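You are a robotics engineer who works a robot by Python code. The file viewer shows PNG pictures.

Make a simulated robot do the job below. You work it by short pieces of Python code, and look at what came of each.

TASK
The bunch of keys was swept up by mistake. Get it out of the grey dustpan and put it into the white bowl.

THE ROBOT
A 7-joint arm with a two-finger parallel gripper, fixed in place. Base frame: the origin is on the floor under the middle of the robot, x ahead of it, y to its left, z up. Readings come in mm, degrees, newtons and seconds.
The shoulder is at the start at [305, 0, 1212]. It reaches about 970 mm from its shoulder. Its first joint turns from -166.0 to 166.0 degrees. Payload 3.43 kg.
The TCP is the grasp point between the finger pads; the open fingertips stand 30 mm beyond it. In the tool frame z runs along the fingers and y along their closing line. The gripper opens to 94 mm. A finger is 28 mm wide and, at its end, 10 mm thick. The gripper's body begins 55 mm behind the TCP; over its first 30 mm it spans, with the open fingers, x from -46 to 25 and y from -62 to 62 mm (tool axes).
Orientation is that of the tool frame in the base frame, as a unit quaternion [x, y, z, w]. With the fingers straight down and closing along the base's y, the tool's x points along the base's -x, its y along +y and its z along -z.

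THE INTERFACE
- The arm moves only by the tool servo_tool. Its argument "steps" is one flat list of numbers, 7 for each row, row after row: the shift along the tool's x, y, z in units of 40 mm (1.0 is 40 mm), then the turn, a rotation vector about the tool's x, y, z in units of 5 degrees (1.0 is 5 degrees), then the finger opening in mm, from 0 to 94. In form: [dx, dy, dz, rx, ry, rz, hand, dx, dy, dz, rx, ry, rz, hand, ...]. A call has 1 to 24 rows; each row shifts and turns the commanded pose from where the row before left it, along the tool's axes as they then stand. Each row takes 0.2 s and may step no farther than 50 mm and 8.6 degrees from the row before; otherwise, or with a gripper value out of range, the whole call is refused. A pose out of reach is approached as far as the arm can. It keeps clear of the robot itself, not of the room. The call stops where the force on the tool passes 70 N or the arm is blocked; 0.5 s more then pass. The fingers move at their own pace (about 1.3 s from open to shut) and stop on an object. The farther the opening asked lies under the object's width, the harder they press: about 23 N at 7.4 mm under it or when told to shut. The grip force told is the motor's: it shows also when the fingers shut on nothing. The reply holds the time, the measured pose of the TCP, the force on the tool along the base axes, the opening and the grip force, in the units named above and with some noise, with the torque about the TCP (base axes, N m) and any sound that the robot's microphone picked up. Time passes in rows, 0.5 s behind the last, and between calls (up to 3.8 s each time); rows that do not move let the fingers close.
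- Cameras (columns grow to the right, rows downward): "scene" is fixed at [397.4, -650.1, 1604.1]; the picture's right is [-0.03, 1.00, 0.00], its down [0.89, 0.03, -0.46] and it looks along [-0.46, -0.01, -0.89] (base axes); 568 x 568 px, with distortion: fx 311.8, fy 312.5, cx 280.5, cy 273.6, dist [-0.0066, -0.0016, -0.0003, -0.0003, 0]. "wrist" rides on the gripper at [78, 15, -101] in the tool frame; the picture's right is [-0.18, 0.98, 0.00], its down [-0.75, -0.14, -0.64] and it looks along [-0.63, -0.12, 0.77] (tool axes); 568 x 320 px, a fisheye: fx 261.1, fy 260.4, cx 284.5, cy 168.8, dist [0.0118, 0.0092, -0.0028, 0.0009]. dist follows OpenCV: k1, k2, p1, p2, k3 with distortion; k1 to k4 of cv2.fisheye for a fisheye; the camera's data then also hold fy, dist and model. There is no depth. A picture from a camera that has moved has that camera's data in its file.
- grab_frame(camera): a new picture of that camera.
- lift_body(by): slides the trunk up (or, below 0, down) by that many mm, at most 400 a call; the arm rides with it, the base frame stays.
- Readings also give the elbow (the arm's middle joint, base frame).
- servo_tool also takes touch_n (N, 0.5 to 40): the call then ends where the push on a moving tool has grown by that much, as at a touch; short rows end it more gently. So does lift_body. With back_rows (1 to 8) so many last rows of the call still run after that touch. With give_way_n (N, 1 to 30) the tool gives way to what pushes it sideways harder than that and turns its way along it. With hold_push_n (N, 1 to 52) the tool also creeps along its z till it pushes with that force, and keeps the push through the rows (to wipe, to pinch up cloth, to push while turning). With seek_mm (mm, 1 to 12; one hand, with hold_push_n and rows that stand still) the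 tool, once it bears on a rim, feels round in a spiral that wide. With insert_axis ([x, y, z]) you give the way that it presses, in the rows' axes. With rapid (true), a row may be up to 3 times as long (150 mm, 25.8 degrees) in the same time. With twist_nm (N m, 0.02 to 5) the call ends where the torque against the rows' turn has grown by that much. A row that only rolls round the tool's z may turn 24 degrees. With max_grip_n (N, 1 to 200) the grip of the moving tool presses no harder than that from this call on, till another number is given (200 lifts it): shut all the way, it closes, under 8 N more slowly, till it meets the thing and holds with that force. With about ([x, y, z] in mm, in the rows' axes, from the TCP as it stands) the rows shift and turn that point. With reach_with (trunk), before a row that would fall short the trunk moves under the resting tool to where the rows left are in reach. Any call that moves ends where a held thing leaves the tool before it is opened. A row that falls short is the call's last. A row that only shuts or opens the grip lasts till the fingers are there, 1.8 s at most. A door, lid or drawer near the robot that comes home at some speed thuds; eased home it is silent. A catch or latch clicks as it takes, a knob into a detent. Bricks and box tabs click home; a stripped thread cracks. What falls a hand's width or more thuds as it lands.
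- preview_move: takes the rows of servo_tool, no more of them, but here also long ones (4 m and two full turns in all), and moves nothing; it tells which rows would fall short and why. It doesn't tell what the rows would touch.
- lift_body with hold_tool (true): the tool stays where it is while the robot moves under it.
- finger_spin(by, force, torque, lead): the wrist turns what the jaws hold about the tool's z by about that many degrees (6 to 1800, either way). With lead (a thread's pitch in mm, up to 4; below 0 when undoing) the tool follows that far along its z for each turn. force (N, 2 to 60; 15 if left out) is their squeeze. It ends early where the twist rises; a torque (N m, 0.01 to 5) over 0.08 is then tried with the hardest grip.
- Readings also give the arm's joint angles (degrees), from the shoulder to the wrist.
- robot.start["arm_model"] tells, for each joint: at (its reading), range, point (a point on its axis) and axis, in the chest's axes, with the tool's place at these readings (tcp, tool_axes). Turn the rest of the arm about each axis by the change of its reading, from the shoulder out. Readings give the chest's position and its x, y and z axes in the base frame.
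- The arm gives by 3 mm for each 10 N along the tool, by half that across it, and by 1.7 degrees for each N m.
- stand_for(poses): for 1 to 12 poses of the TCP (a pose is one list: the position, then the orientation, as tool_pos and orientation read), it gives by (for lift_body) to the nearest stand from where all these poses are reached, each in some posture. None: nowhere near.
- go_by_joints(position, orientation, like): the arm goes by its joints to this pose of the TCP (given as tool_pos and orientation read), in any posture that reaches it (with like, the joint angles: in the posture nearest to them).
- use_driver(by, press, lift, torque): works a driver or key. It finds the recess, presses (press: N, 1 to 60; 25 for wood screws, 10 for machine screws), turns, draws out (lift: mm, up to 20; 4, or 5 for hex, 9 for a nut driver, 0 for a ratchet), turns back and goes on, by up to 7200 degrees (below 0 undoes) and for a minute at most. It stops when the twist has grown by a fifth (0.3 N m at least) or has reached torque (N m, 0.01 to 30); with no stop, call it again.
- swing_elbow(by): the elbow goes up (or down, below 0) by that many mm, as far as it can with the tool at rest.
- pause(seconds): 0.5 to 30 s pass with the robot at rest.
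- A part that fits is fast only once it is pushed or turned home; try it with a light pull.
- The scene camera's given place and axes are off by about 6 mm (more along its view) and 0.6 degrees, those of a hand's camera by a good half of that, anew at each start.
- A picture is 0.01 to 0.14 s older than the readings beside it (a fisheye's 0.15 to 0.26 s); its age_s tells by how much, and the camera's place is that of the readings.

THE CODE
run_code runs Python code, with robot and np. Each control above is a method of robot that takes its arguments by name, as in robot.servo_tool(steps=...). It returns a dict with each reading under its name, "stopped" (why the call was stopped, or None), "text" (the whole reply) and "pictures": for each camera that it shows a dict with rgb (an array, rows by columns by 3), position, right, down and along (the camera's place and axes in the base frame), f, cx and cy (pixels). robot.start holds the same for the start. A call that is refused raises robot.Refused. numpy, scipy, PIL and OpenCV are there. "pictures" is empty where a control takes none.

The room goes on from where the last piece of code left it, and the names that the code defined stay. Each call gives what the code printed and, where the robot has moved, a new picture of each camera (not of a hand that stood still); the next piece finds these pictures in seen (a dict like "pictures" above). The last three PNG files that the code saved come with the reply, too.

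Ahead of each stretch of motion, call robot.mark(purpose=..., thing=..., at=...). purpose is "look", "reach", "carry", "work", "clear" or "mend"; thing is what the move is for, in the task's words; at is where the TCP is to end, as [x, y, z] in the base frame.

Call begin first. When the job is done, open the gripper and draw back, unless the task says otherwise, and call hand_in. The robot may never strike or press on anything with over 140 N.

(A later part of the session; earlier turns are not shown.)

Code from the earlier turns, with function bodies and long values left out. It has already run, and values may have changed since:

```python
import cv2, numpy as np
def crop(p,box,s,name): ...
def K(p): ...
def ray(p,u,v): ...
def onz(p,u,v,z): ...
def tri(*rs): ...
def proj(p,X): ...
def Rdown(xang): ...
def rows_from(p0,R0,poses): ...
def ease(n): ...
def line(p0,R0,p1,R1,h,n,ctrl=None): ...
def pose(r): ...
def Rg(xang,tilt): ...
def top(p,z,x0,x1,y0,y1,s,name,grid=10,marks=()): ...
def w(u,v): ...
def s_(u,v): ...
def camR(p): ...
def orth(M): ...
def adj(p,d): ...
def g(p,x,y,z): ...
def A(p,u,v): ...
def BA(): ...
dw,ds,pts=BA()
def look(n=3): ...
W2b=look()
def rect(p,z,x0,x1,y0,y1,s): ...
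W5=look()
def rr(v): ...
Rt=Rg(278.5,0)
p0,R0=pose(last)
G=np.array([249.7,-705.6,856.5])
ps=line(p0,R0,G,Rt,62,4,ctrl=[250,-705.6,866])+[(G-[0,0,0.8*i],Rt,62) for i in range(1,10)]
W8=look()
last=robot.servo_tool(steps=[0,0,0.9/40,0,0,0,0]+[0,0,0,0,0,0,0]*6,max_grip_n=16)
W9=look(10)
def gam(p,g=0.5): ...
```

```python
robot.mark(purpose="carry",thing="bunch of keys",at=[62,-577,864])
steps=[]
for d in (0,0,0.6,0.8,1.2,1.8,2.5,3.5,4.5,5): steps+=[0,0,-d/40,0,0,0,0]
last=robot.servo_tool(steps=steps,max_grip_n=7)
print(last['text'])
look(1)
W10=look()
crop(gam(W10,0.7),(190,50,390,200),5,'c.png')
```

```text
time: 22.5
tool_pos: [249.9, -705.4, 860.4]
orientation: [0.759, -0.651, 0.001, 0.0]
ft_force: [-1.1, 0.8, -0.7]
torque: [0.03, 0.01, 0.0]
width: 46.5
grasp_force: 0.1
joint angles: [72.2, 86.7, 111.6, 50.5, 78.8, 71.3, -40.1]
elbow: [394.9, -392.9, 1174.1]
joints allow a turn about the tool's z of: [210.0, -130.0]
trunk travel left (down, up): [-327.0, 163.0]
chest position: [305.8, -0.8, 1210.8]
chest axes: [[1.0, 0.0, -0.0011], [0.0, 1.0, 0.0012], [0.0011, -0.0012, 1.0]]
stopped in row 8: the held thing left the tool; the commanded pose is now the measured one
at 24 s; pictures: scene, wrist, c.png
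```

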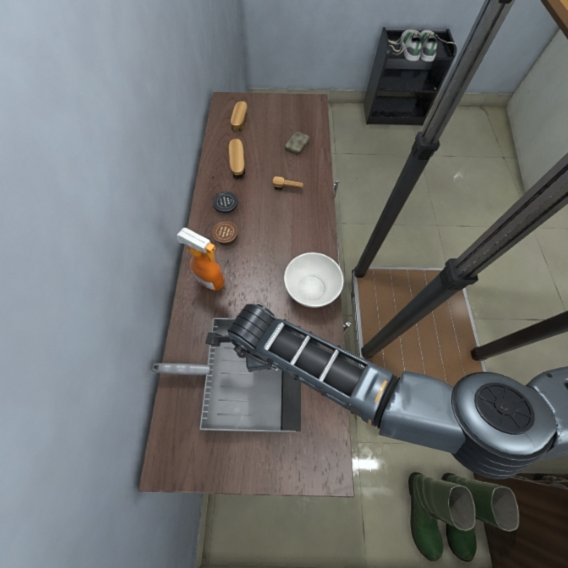

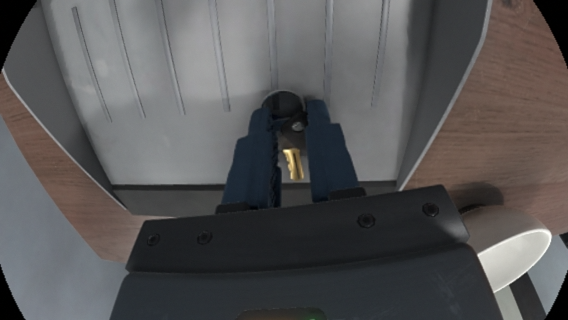

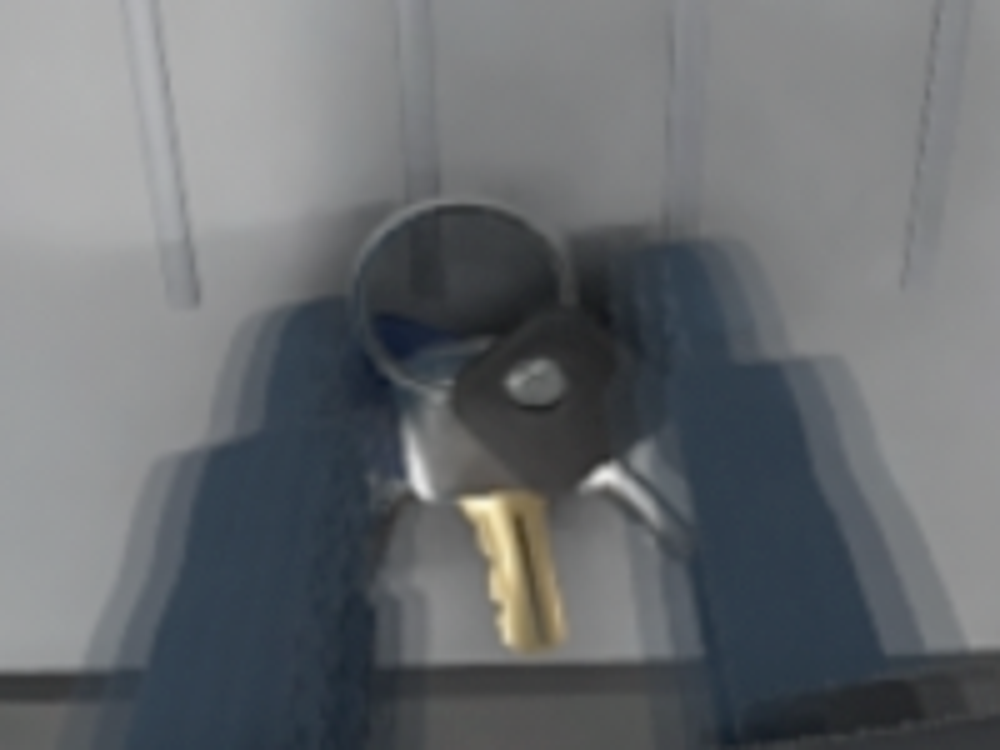

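```python
r=robot.pause(seconds=0.5); print(r['text']); last=r
W11=look(4)
crop(gam(W11,0.6),(225,70,365,190),8,'a.png')
top(adj(gam(W11,0.6),dw),826,190,310,-750,-640,8,'b.png',marks=[last['tool_pos']])
```

```text
time: 25.6
tool_pos: [250.4, -705.4, 860.8]
orientation: [0.758, -0.652, 0.0, 0.002]
ft_force: [-0.4, -0.3, 0.1]
mean force: [0.09, 0.19, -0.25]
torque: [0.03, -0.02, 0.04]
width: 0.1
grasp_force: 6.2
joint angles: [72.0, 86.7, 111.4, 50.6, 78.7, 71.2, -40.0]
elbow: [393.4, -394.0, 1172.8]
trunk travel left (down, up): [-327.0, 163.0]
chest position: [305.8, -0.8, 1210.8]
chest axes: [[1.0, 0.0, -0.0011], [0.0, 1.0, 0.0012], [0.0011, -0.0012, 1.0]]
at 26 s; pictures: scene, wrist, a.png, b.png
```

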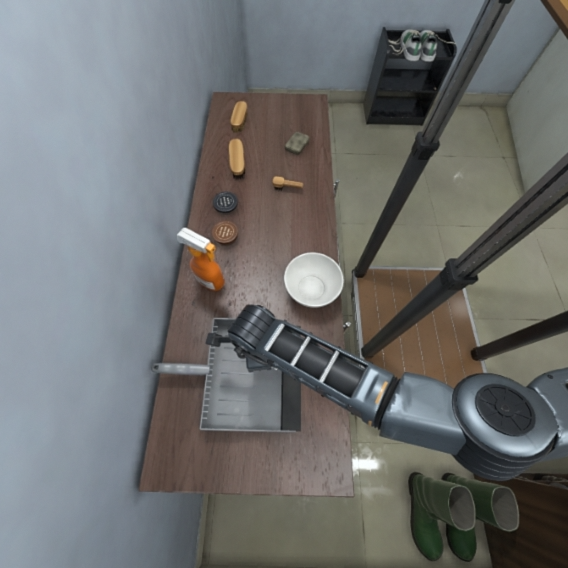

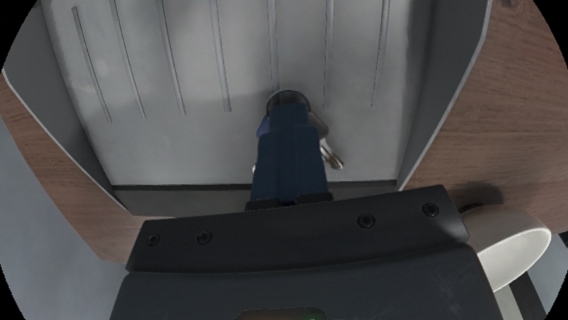

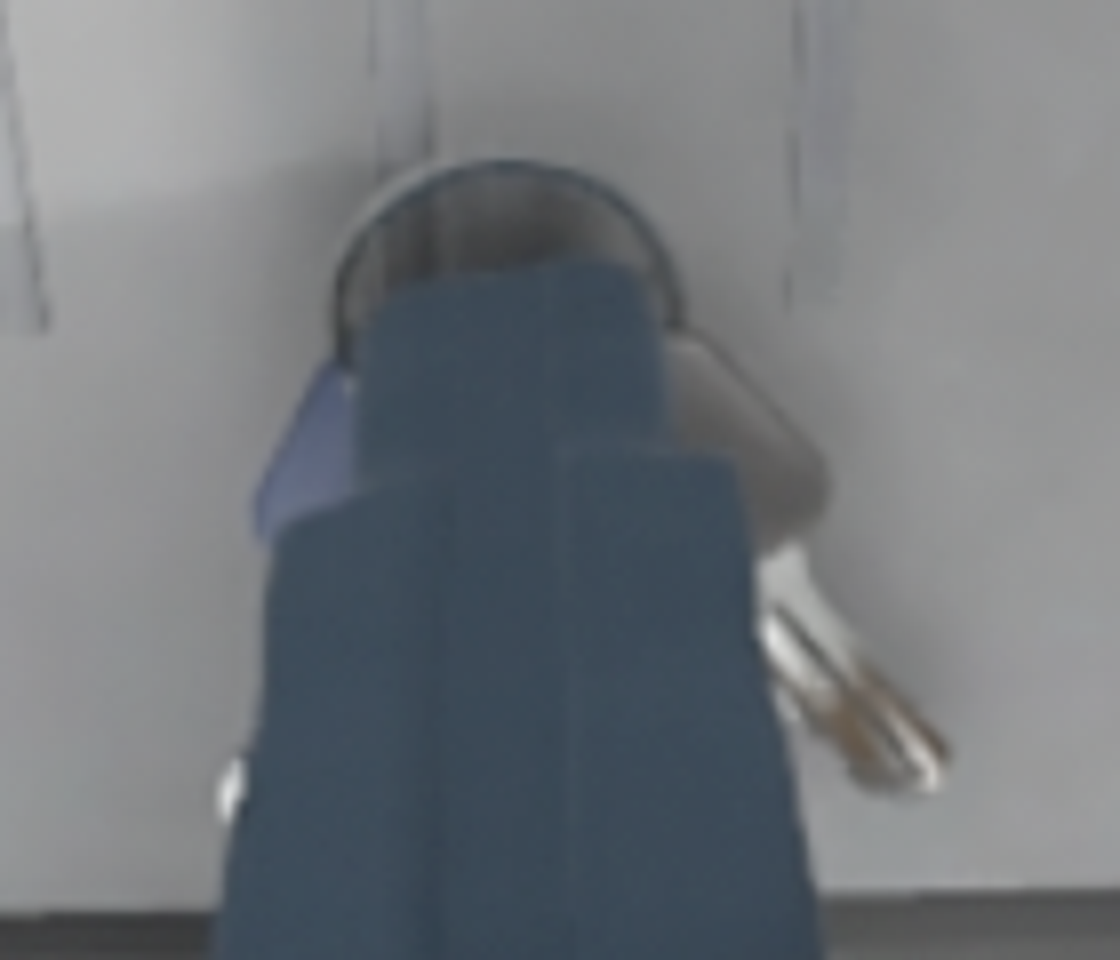

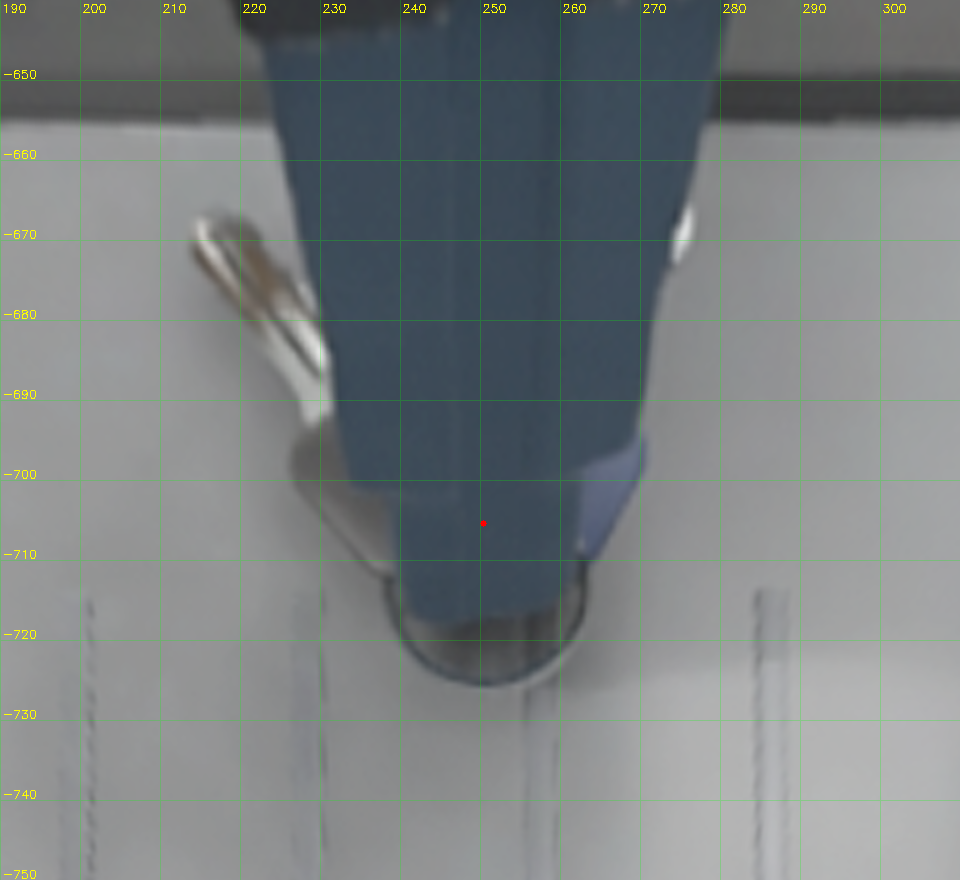

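```python
p0,R0=pose(last)
Rt=Rg(188,0)
ps=line(p0,R0,[248.7,-697,872],Rt,88,15,ctrl=[250,-704,884])
ps=[(p,r,0 if i<2 else 88) for i,(p,r,h) in enumerate(ps)]
steps=rows_from(p0,R0,ps)
print(robot.preview_move(steps=steps)['text'])
robot.mark(purpose="mend",thing="bunch of keys",at=[249,-701,855])
last=robot.servo_tool(steps=steps)
print(last['text'])
look(2)
W12=look(4)
top(adj(gam(W12,0.7),dw),828,190,310,-750,-640,8,'a.png',marks=[last['tool_pos']])
crop(gam(W12,0.7),(190,50,390,200),5,'c.png')
```

```text
every row is in reach
time: 29.0
tool_pos: [248.7, -696.6, 871.6]
orientation: [-0.069, 0.998, -0.002, 0.001]
ft_force: [-0.2, 0.1, 0.5]
torque: [-0.01, 0.01, 0.03]
width: 87.5
grasp_force: 0.0
joint angles: [69.9, 86.5, 107.8, 54.9, 82.8, 73.4, 47.7]
elbow: [407.9, -390.2, 1173.6]
joints allow a turn about the tool's z of: [120.0, -220.0]
trunk travel left (down, up): [-327.0, 163.0]
chest position: [305.8, -0.8, 1210.8]
chest axes: [[1.0, 0.0, -0.0011], [0.0, 1.0, 0.0012], [0.0011, -0.0012, 1.0]]
at 29 s; pictures: scene, wrist, a.png, c.png
```

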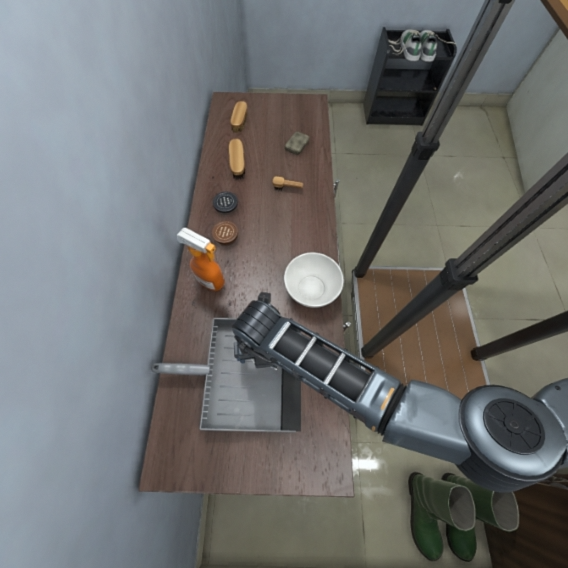

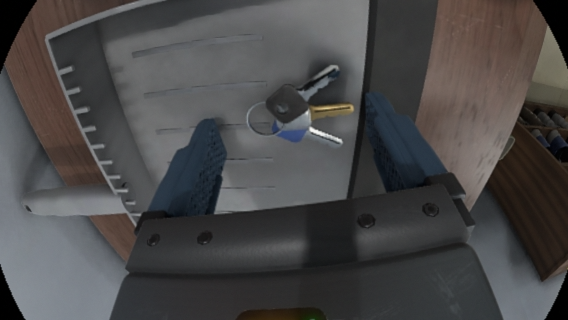

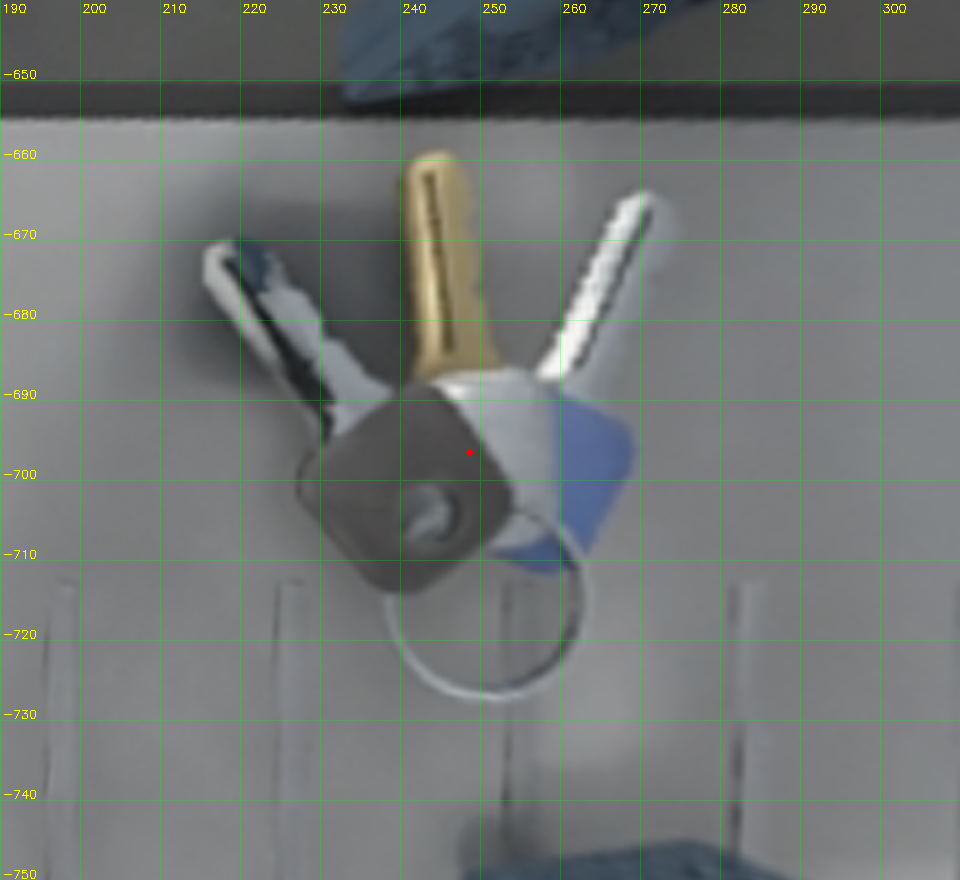

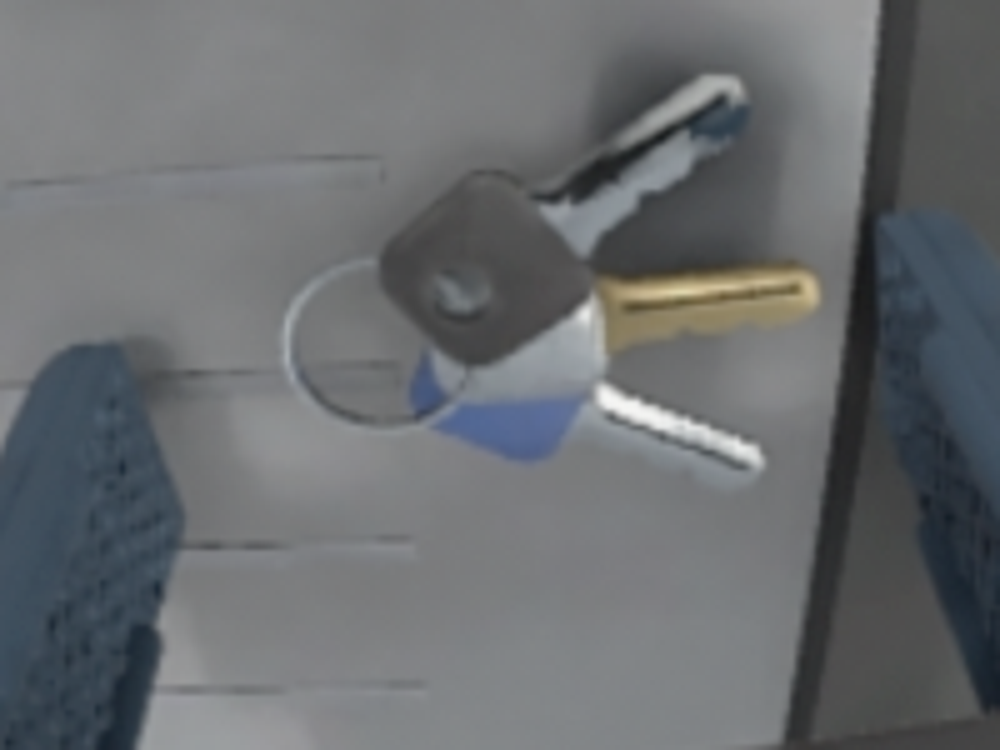

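```python
def Bq(W,z,u,v): # pixel in a top() picture -> ray
    p=adj(W,dw); X=np.array([190+u/8,-640-v/8,z]); d=X-p['position']; return p['position'],d/np.linalg.norm(d)
F={'rib4 end':((770,588),(745,580)),'rib2 end':((311,588),(291,581)),'rib1 end':((78,590),(62,583)),
   'ring c':((487,585),(487,600)),'black tip':((217,216),(224,240)),'black corner':((290,465),(296,486)),'blue corner':((647,457),(635,455))}
for n,(a,b) in F.items(): print('W11',n,tri(Bq(W11,826,*a),Bq(W12,828,*b)))
F={'rib4 end':((790,590),(745,580)),'rib1 end':((100,597),(62,583)),
   'ring c':((502,590),(487,600)),'hole':((432,496),(431,514)),'brass tip':((430,146),(432,152)),'blue tip':((668,188),(648,192)),'black corner':((300,470),(296,486)),'blue corner':((655,445),(635,455))}
for n,(a,b) in F.items(): print('W9',n,tri(Bq(W9,826,*a),Bq(W12,828,*b)))
for W,z,v in ((W9,826,(75,122)),(W11,826,(78,122)),(W12,828,(86,120))):
    for vv in v:
        o,d=Bq(W,z,500,vv); print([float(np.round((o+d*(zz-o[2])/d[2])[1],1)) for zz in (821,823,825,827,829)])
```

```text
W11 rib4 end (array([ 286.5, -712.7,  824. ]), [0.2935235210171801, 0.29352352101716983])
W11 rib2 end (array([ 228.3, -712.8,  823.9]), [0.3969239642416364, 0.39692396424177545])
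W11 rib1 end (array([ 198.8, -713. ,  824. ]), [0.3543147205694149, 0.35431472056945595])
W11 ring c (array([ 250.7, -714.8,  828.8]), [0.2717079055837569, 0.2717079055838138])
W11 black tip (array([ 217.8, -670.1,  829.3]), [0.2738360610898952, 0.2738360610898607])
W11 black corner (array([ 226.7, -700.5,  829.5]), [0.3101506612931733, 0.3101506612931097])
W11 blue corner (array([ 271. , -696.9,  825.6]), [0.034304684694996666, 0.034304684694919256])
W9 rib4 end (array([ 289. , -712.5,  822. ]), [1.1095846474608824, 1.1095846474608382])
W9 rib1 end (array([ 199.9, -712.8,  821.1]), [1.0670709174002908, 1.0670709174003088])
W9 ring c (array([ 252.2, -714.7,  826.7]), [0.7281255800406824, 0.7281255800405776])
W9 hole (array([ 243.9, -704. ,  828.7]), [0.402563140996573, 0.40256314099657303])
W9 brass tip (array([ 244.1, -659. ,  827.2]), [0.36457118739006134, 0.36457118739003835])
W9 blue tip (array([ 273.4, -663.1,  825.1]), [0.3678365243753778, 0.3678365243753844])
W9 black corner (array([ 227.5, -700.4,  827.9]), [0.5449276659470398, 0.5449276659470371])
W9 blue corner (array([ 271.3, -696.4,  826.3]), [0.7287986229376593, 0.72879862293765])
[-644.3, -646.3, -648.4, -650.4, -652.4]
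[-650.4, -652.3, -654.3, -656.2, -658.2]
[-644.9, -646.8, -648.8, -650.7, -652.7]
[-650.6, -652.5, -654.3, -656.2, -658.0]
[-648.5, -649.1, -649.8, -650.4, -651.1]
[-652.9, -653.5, -654.1, -654.7, -655.3]
at 29 s; pictures: none, as the robot has not moved
```

```python
p0,R0=pose(last)
Rt=Rg(187,0)
G=np.array([248.6,-695.6,860.5])
ps=line(p0,R0,G,Rt,81,3)+[(G-[0,0,0.9*i],Rt,81) for i in range(1,8)]
last=robot.servo_tool(steps=rows_from(p0,R0,ps),touch_n=2.5)
print(last['text'])
look(2)
W13=look(4)
top(adj(gam(W13,0.7),dw),828,190,310,-750,-640,8,'a.png',marks=[last['tool_pos']])
crop(gam(W13,0.7),(190,50,410,200),5,'c.png')
```

```text
time: 31.4
tool_pos: [248.3, -696.8, 857.6]
orientation: [-0.062, 0.998, 0.0, 0.0]
ft_force: [0.0, -0.5, -0.5]
torque: [-0.01, -0.01, 0.02]
width: 81.3
grasp_force: 0.2
joint angles: [70.2, 85.2, 108.0, 53.9, 83.2, 72.6, 49.0]
elbow: [406.7, -388.1, 1165.1]
joints allow a turn about the tool's z of: [120.0, -220.0]
trunk travel left (down, up): [-327.0, 163.0]
chest position: [305.8, -0.8, 1210.8]
chest axes: [[1.0, 0.0, -0.0011], [0.0, 1.0, 0.0011], [0.0011, -0.0011, 1.0]]
stopped in row 10: the force on the tool changed by as much as was asked; the commanded pose now lies on the row's line, as far along as the tool got
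at 31 s; pictures: scene, wrist, a.png, c.png
```

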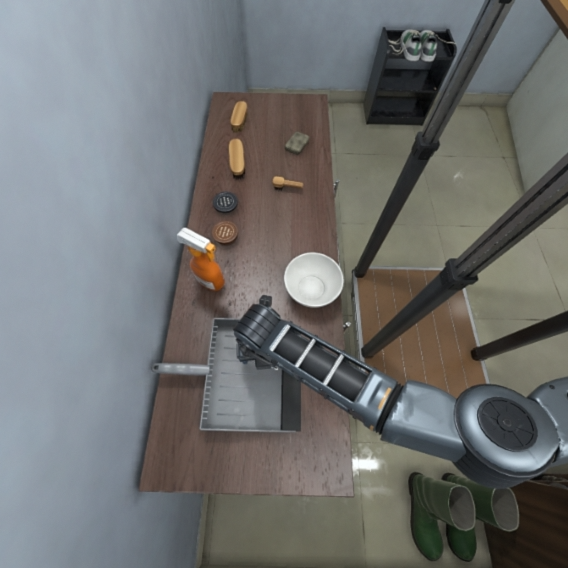

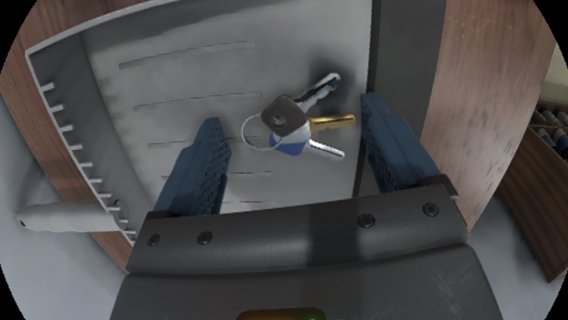

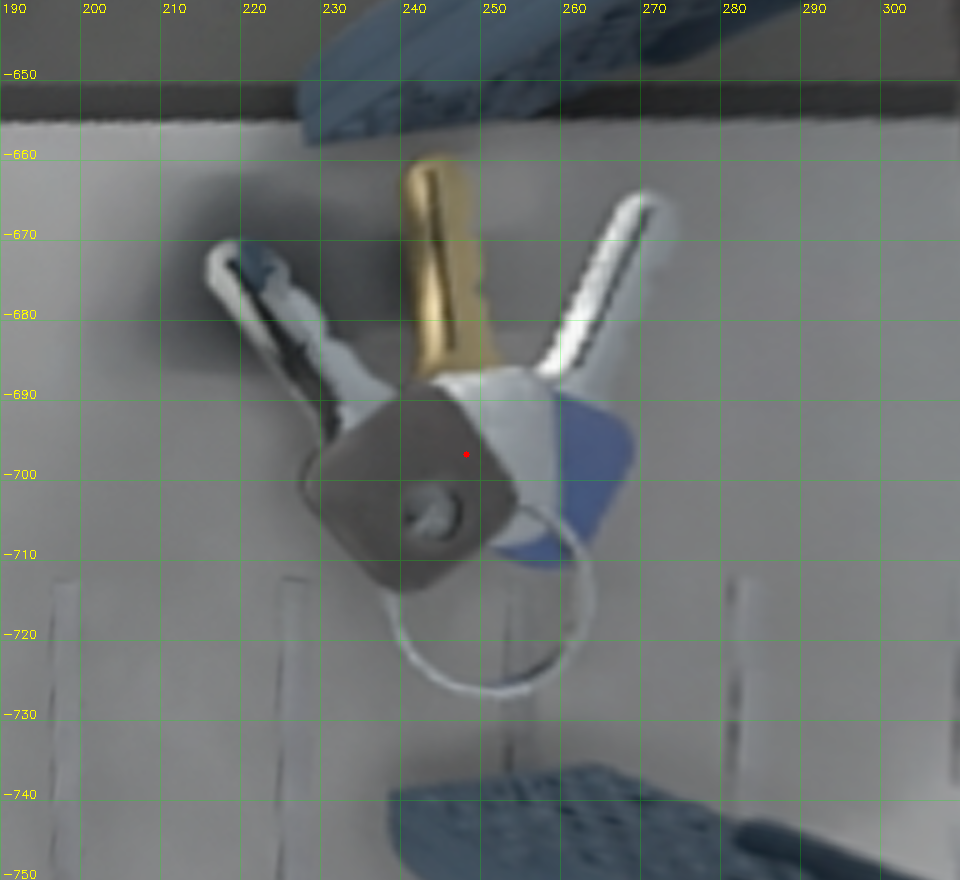

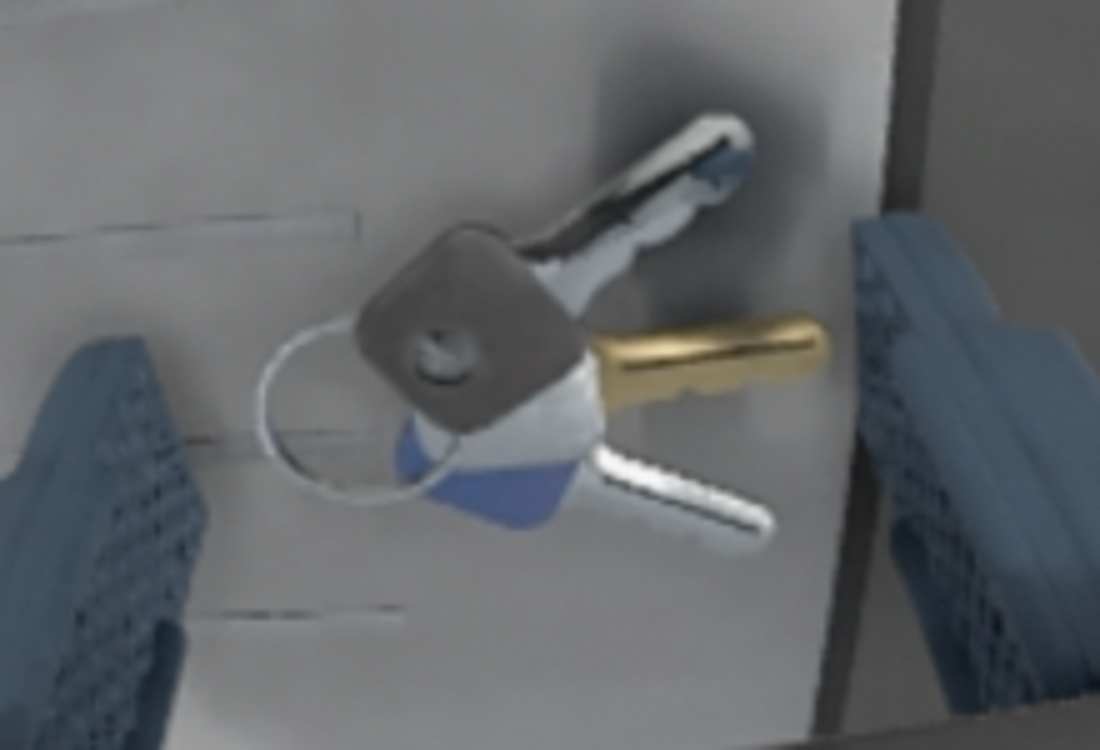

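```python
steps=[]
for dy,dz in ((2,0),(3,0),(3,0.2),(2.5,0.5),(1.5,0.6)): steps+=[0,-dy/40,dz/40,0,0,0,81]
last=robot.servo_tool(steps=steps,touch_n=4)
print(last['text'])
look(2)
W14=look(4)
top(adj(gam(W14,0.7),dw),828,190,310,-760,-640,8,'a.png',marks=[last['tool_pos']])
```

```text
time: 32.7
tool_pos: [250.0, -708.7, 856.7]
orientation: [-0.062, 0.998, 0.002, 0.0]
ft_force: [0.1, 1.2, 1.3]
torque: [0.11, -0.05, 0.02]
width: 81.6
grasp_force: 0.3
joint angles: [72.5, 84.5, 107.4, 48.5, 82.4, 73.5, 52.3]
elbow: [390.4, -394.0, 1162.5]
joints allow a turn about the tool's z of: [120.0, -230.0]
trunk travel left (down, up): [-327.0, 163.0]
chest position: [305.8, -0.7, 1210.8]
chest axes: [[1.0, 0.0, -0.001], [0.0, 1.0, 0.0011], [0.001, -0.0011, 1.0]]
at 33 s; pictures: scene, wrist, a.png
```

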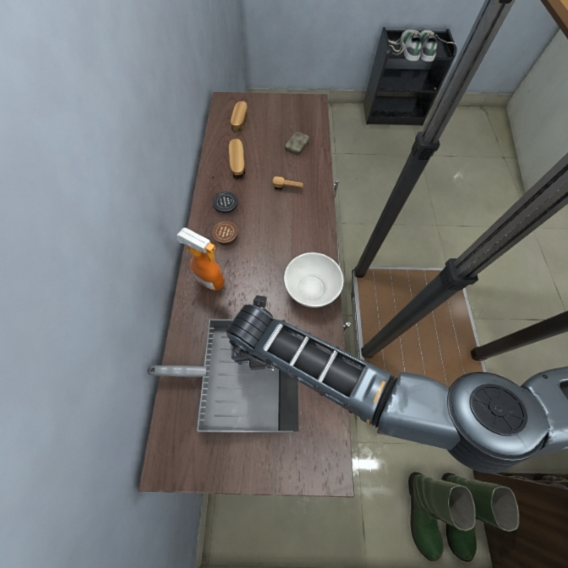

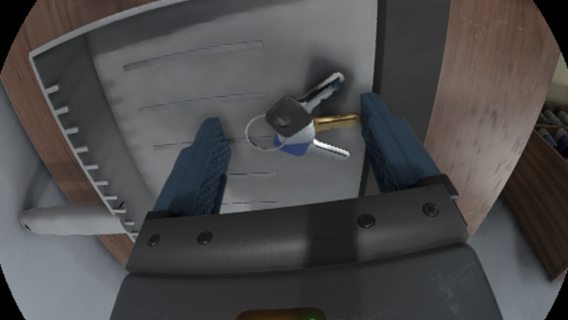

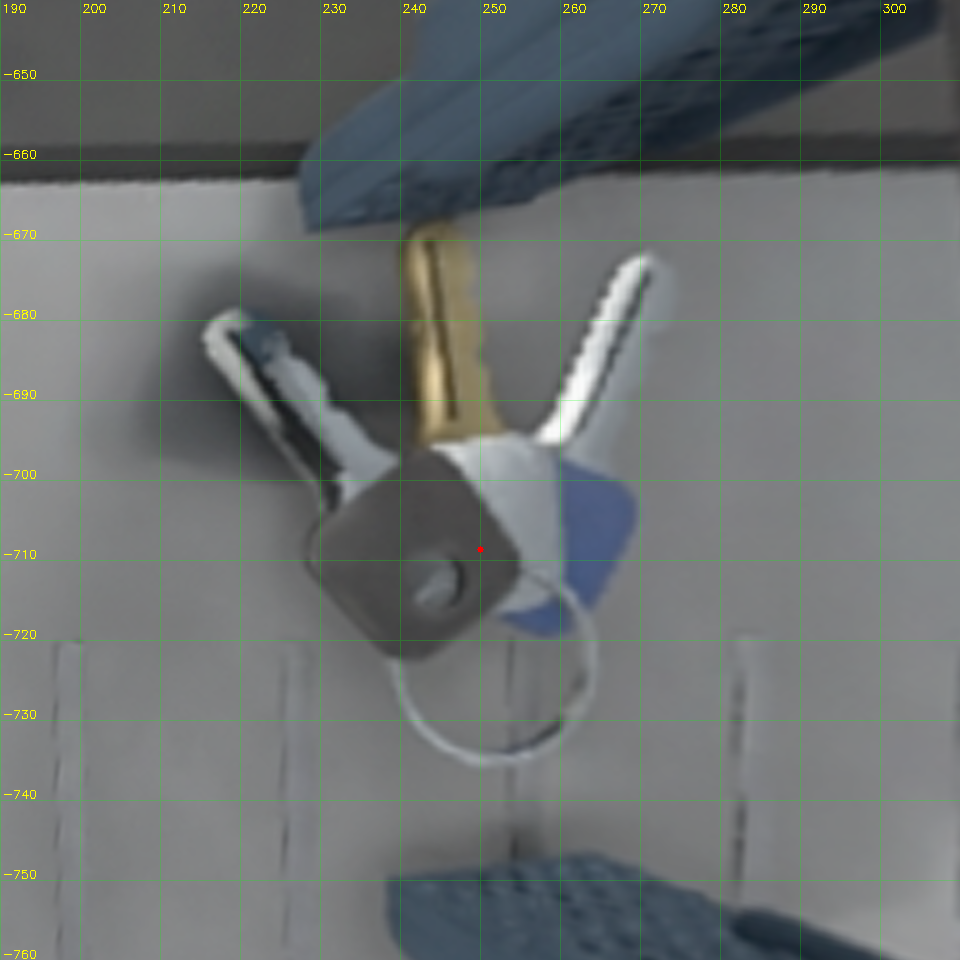

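```python
steps=[0,0,-1.3/40,0,0,0,81]+[0,0,0,0,0,0,81]+[0,-1.5/40,0,0,0,0,73]+[0,-2/40,0,0,0,0,73]
last=robot.servo_tool(steps=steps)
print(last['text'])
look(2)
W15=look(4)
top(adj(gam(W15,0.7),dw),828,190,310,-760,-640,8,'a.png',marks=[last['tool_pos']])
```

```text
time: 34.1
tool_pos: [249.4, -713.1, 857.0]
orientation: [-0.063, 0.998, 0.003, 0.002]
ft_force: [-0.8, 0.3, -0.2]
torque: [0.01, -0.01, 0.0]
width: 74.2
grasp_force: 0.0
joint angles: [73.3, 84.2, 107.3, 46.4, 82.2, 73.8, 53.3]
elbow: [386.7, -392.9, 1158.2]
joints allow a turn about the tool's z of: [110.0, -230.0]
trunk travel left (down, up): [-327.0, 163.0]
chest position: [305.8, -0.9, 1210.8]
chest axes: [[1.0, 0.0, -0.001], [0.0, 1.0, 0.0012], [0.001, -0.0012, 1.0]]
at 34 s; pictures: scene, wrist, a.png
```

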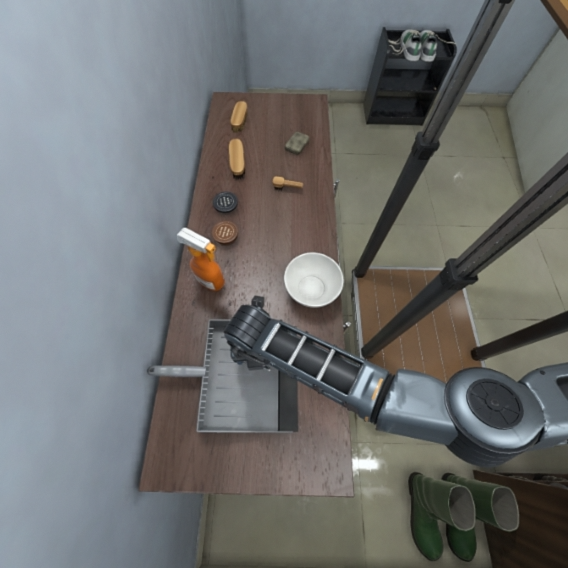

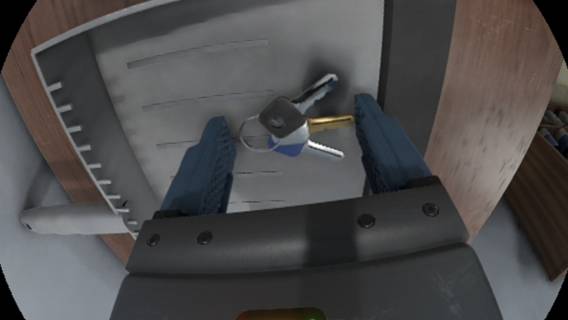

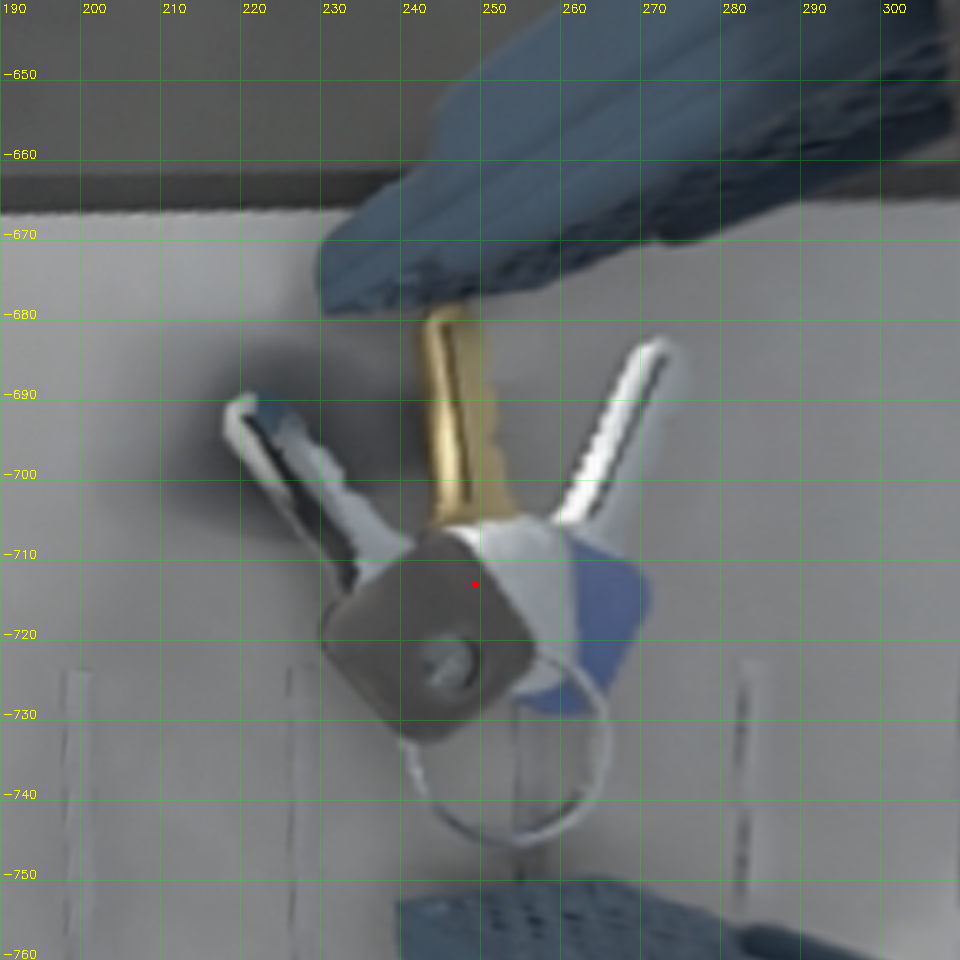

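```python
last=robot.servo_tool(steps=[0,0,0.9/40,0,0,0,73]*8,touch_n=3)
print(last['text'])
if last['tool_pos'][2]<856.2:
    last=robot.servo_tool(steps=[0,0,0,0,0,0,0]*4,max_grip_n=10)
    print(last['text'])
look(2)
W16=look(4)
top(adj(gam(W16,0.7),dw),828,190,310,-760,-640,8,'a.png',marks=[last['tool_pos']])
crop(gam(W16,0.7),(190,50,410,200),5,'c.png')
```

```text
time: 36.0
tool_pos: [249.1, -712.9, 854.0]
orientation: [-0.063, 0.998, 0.003, 0.001]
ft_force: [-0.5, 1.4, -0.9]
torque: [0.06, 0.02, 0.0]
width: 74.3
grasp_force: 0.4
joint angles: [73.5, 84.0, 107.3, 46.0, 82.2, 73.7, 53.5]
elbow: [382.8, -394.4, 1155.3]
joints allow a turn about the tool's z of: [110.0, -230.0]
trunk travel left (down, up): [-327.0, 163.0]
chest position: [305.8, -0.8, 1210.7]
chest axes: [[1.0, 0.0, -0.0011], [0.0, 1.0, 0.0012], [0.0011, -0.0012, 1.0]]
stopped in row 7: the force on the tool changed by as much as was asked; the commanded pose now lies on the row's line, as far along as the tool got
time: 37.4
tool_pos: [249.8, -712.5, 854.2]
orientation: [-0.063, 0.998, 0.001, 0.0]
ft_force: [0.1, -0.1, 0.6]
mean force: [0.01, 0.4, 0.04]
torque: [0.04, -0.04, 0.0]
width: 69.5
grasp_force: 8.3
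joint angles: [73.1, 84.0, 107.3, 46.7, 82.4, 73.4, 53.2]
elbow: [386.8, -392.8, 1159.5]
joints allow a turn about the tool's z of: [110.0, -230.0]
trunk travel left (down, up): [-327.0, 163.0]
chest position: [305.8, -0.8, 1210.8]
chest axes: [[1.0, 0.0, -0.0011], [0.0, 1.0, 0.0012], [0.0011, -0.0012, 1.0]]
at 37 s; pictures: scene, wrist, a.png, c.png
```

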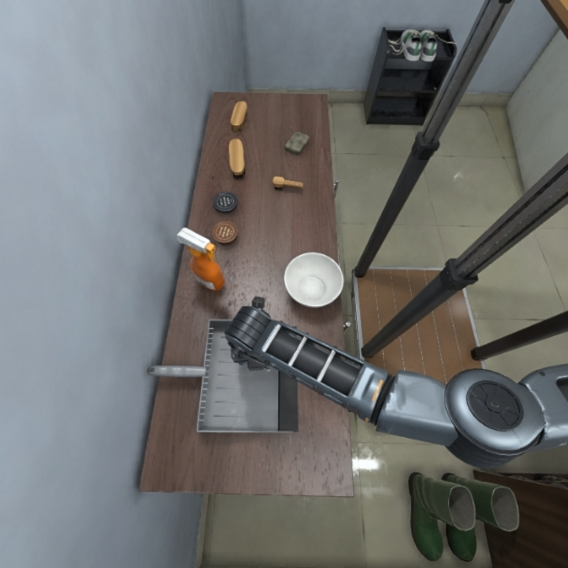

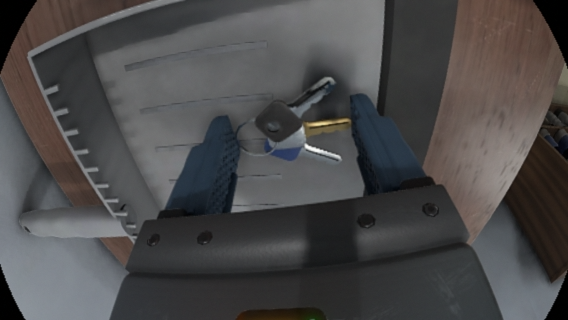

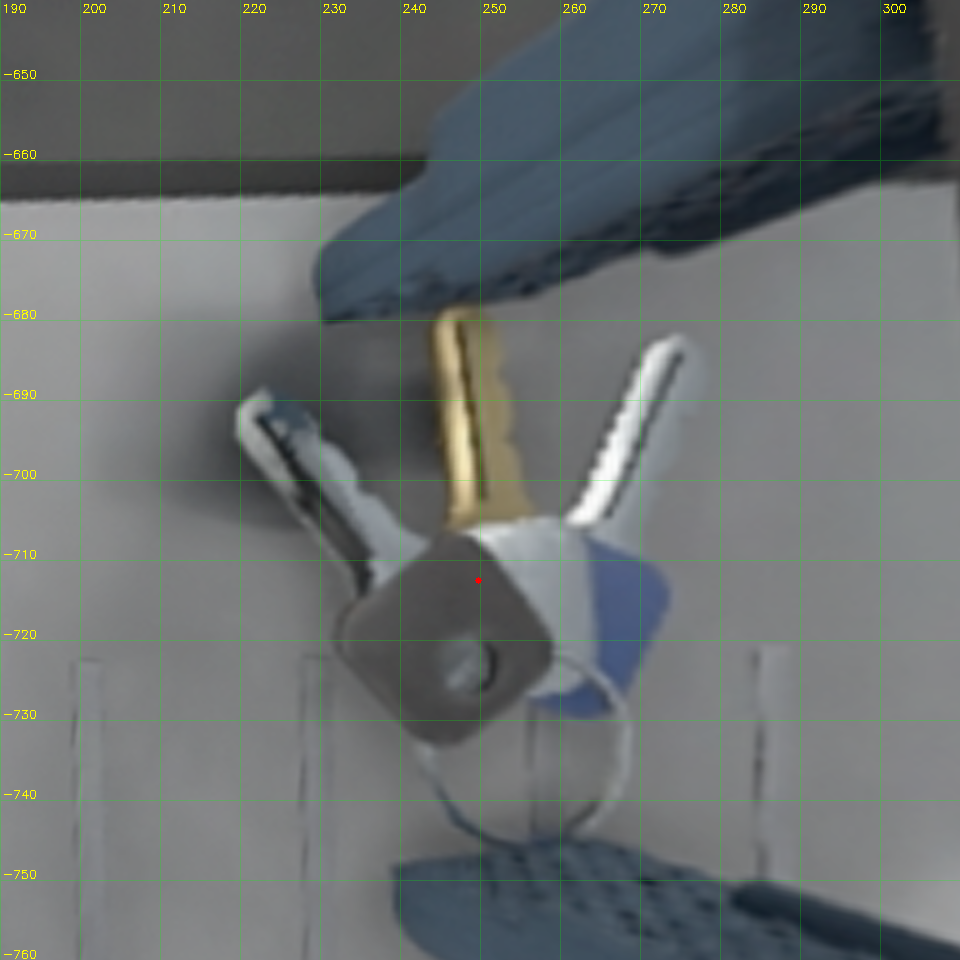

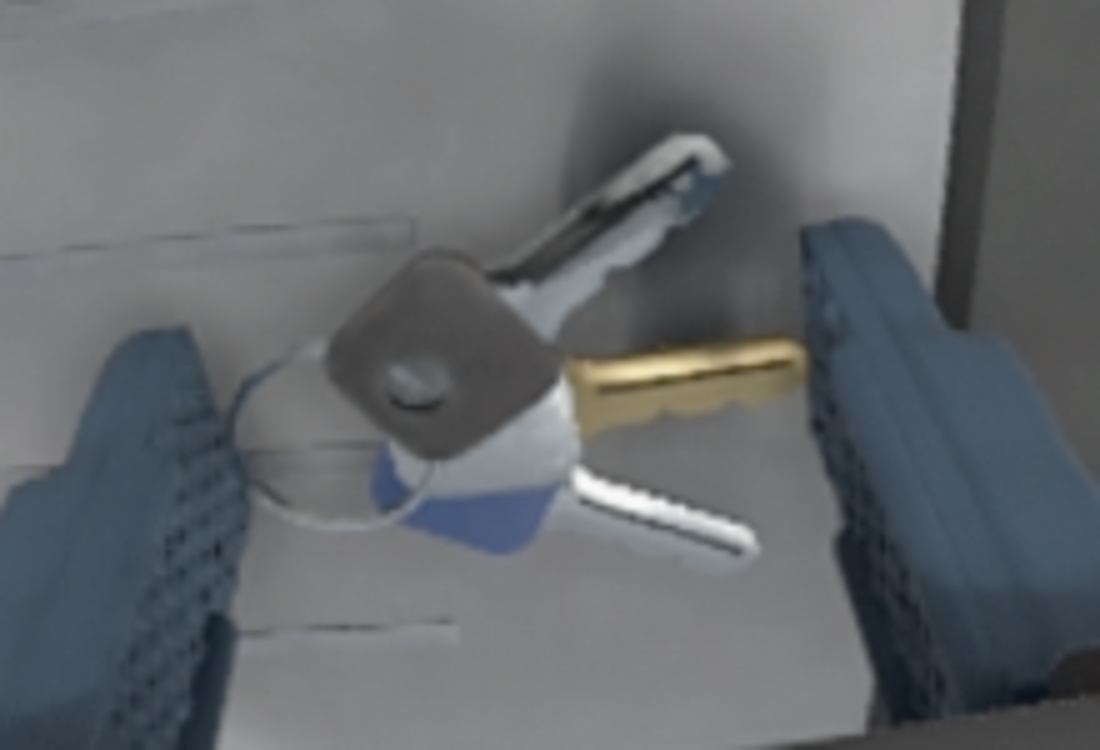

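```python
robot.mark(purpose="carry",thing="bunch of keys",at=[62,-577,868])
steps=[]
for d in (1.5,3,5,7,8): steps+=[0,0,-d/40,0,0,0,0]
last=robot.servo_tool(steps=steps)
print(last['text'])
W17=look(1)
crop(gam(W17,0.7),(190,50,410,200),5,'c.png')
```

```text
time: 38.9
tool_pos: [246.9, -712.5, 879.0]
orientation: [-0.063, 0.998, 0.0, 0.0]
ft_force: [-0.9, -0.9, -0.3]
torque: [0.01, 0.01, -0.01]
width: 69.5
grasp_force: 8.7
joint angles: [72.5, 86.1, 106.7, 48.6, 81.8, 74.9, 52.3]
elbow: [390.4, -391.2, 1172.1]
joints allow a turn about the tool's z of: [120.0, -230.0]
trunk travel left (down, up): [-327.0, 163.0]
chest position: [305.8, -0.9, 1210.8]
chest axes: [[1.0, 0.0, -0.0011], [0.0, 1.0, 0.0012], [0.0011, -0.0012, 1.0]]
at 39 s; pictures: scene, wrist, c.png
```

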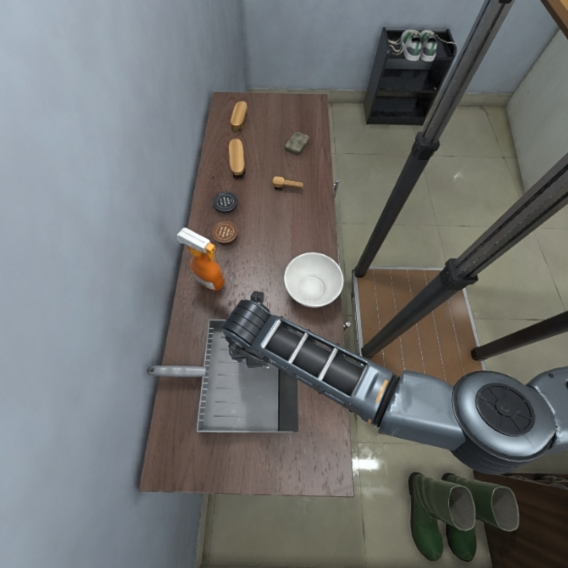

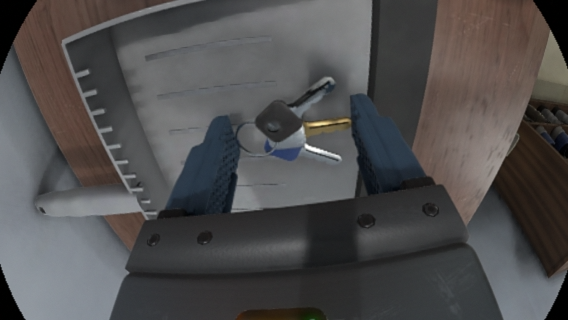

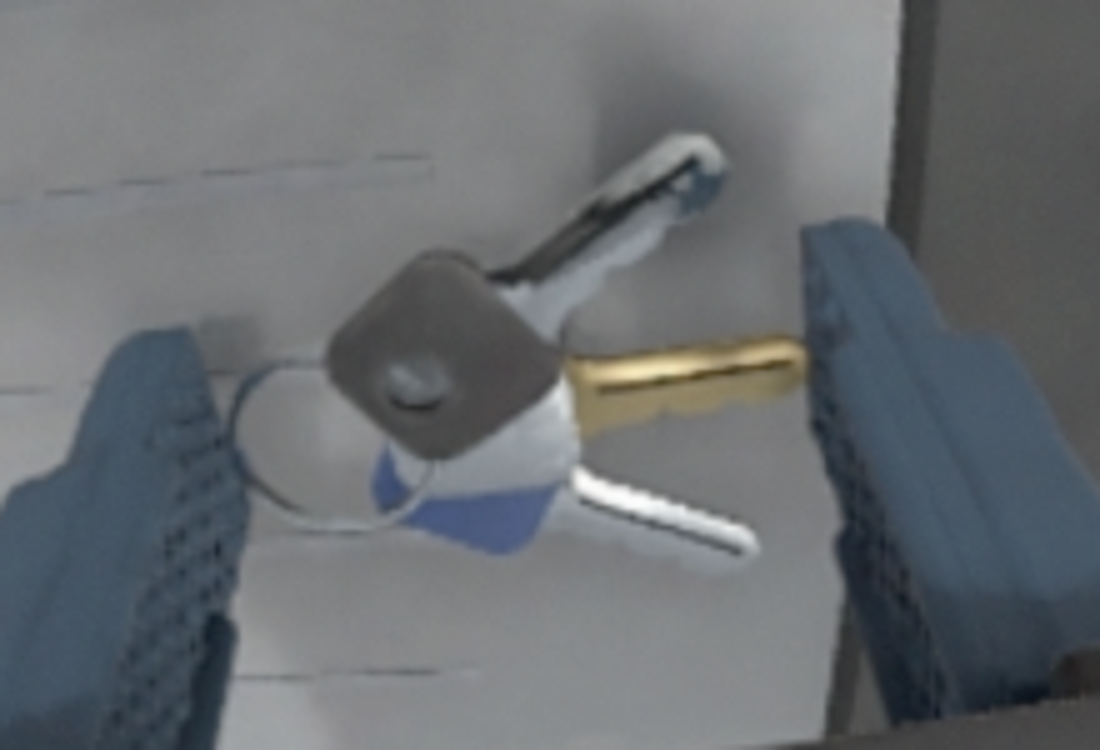

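```python
p0,R0=pose(last)
Rt=Rg(187,0)
last=robot.servo_tool(steps=rows_from(p0,R0,line(p0,R0,[62,-577,925],Rt,0,14,ctrl=[205,-682,1005])))
print(last['text'])
W18=look(1)
top(adj(W18,dw),886,-30,150,-670,-490,5,'a.png',marks=[last['tool_pos']])
top(adj(W18,dw),827,-30,150,-670,-490,5,'b.png',marks=[last['tool_pos']])
```

```text
time: 42.7
tool_pos: [63.8, -576.1, 924.5]
orientation: [-0.061, 0.998, 0.003, -0.001]
ft_force: [-0.5, -0.4, -0.3]
torque: [0.03, 0.0, -0.02]
width: 69.5
grasp_force: 8.9
joint angles: [76.4, 93.1, 106.3, 80.8, 84.0, 74.6, 17.1]
elbow: [364.1, -403.9, 1220.8]
joints allow a turn about the tool's z of: [150.0, -190.0]
trunk travel left (down, up): [-327.0, 163.0]
chest position: [305.6, -0.7, 1210.8]
chest axes: [[1.0, 0.0, -0.0009], [0.0, 1.0, 0.0011], [0.0009, -0.0011, 1.0]]
at 43 s; pictures: scene, wrist, a.png, b.png
```

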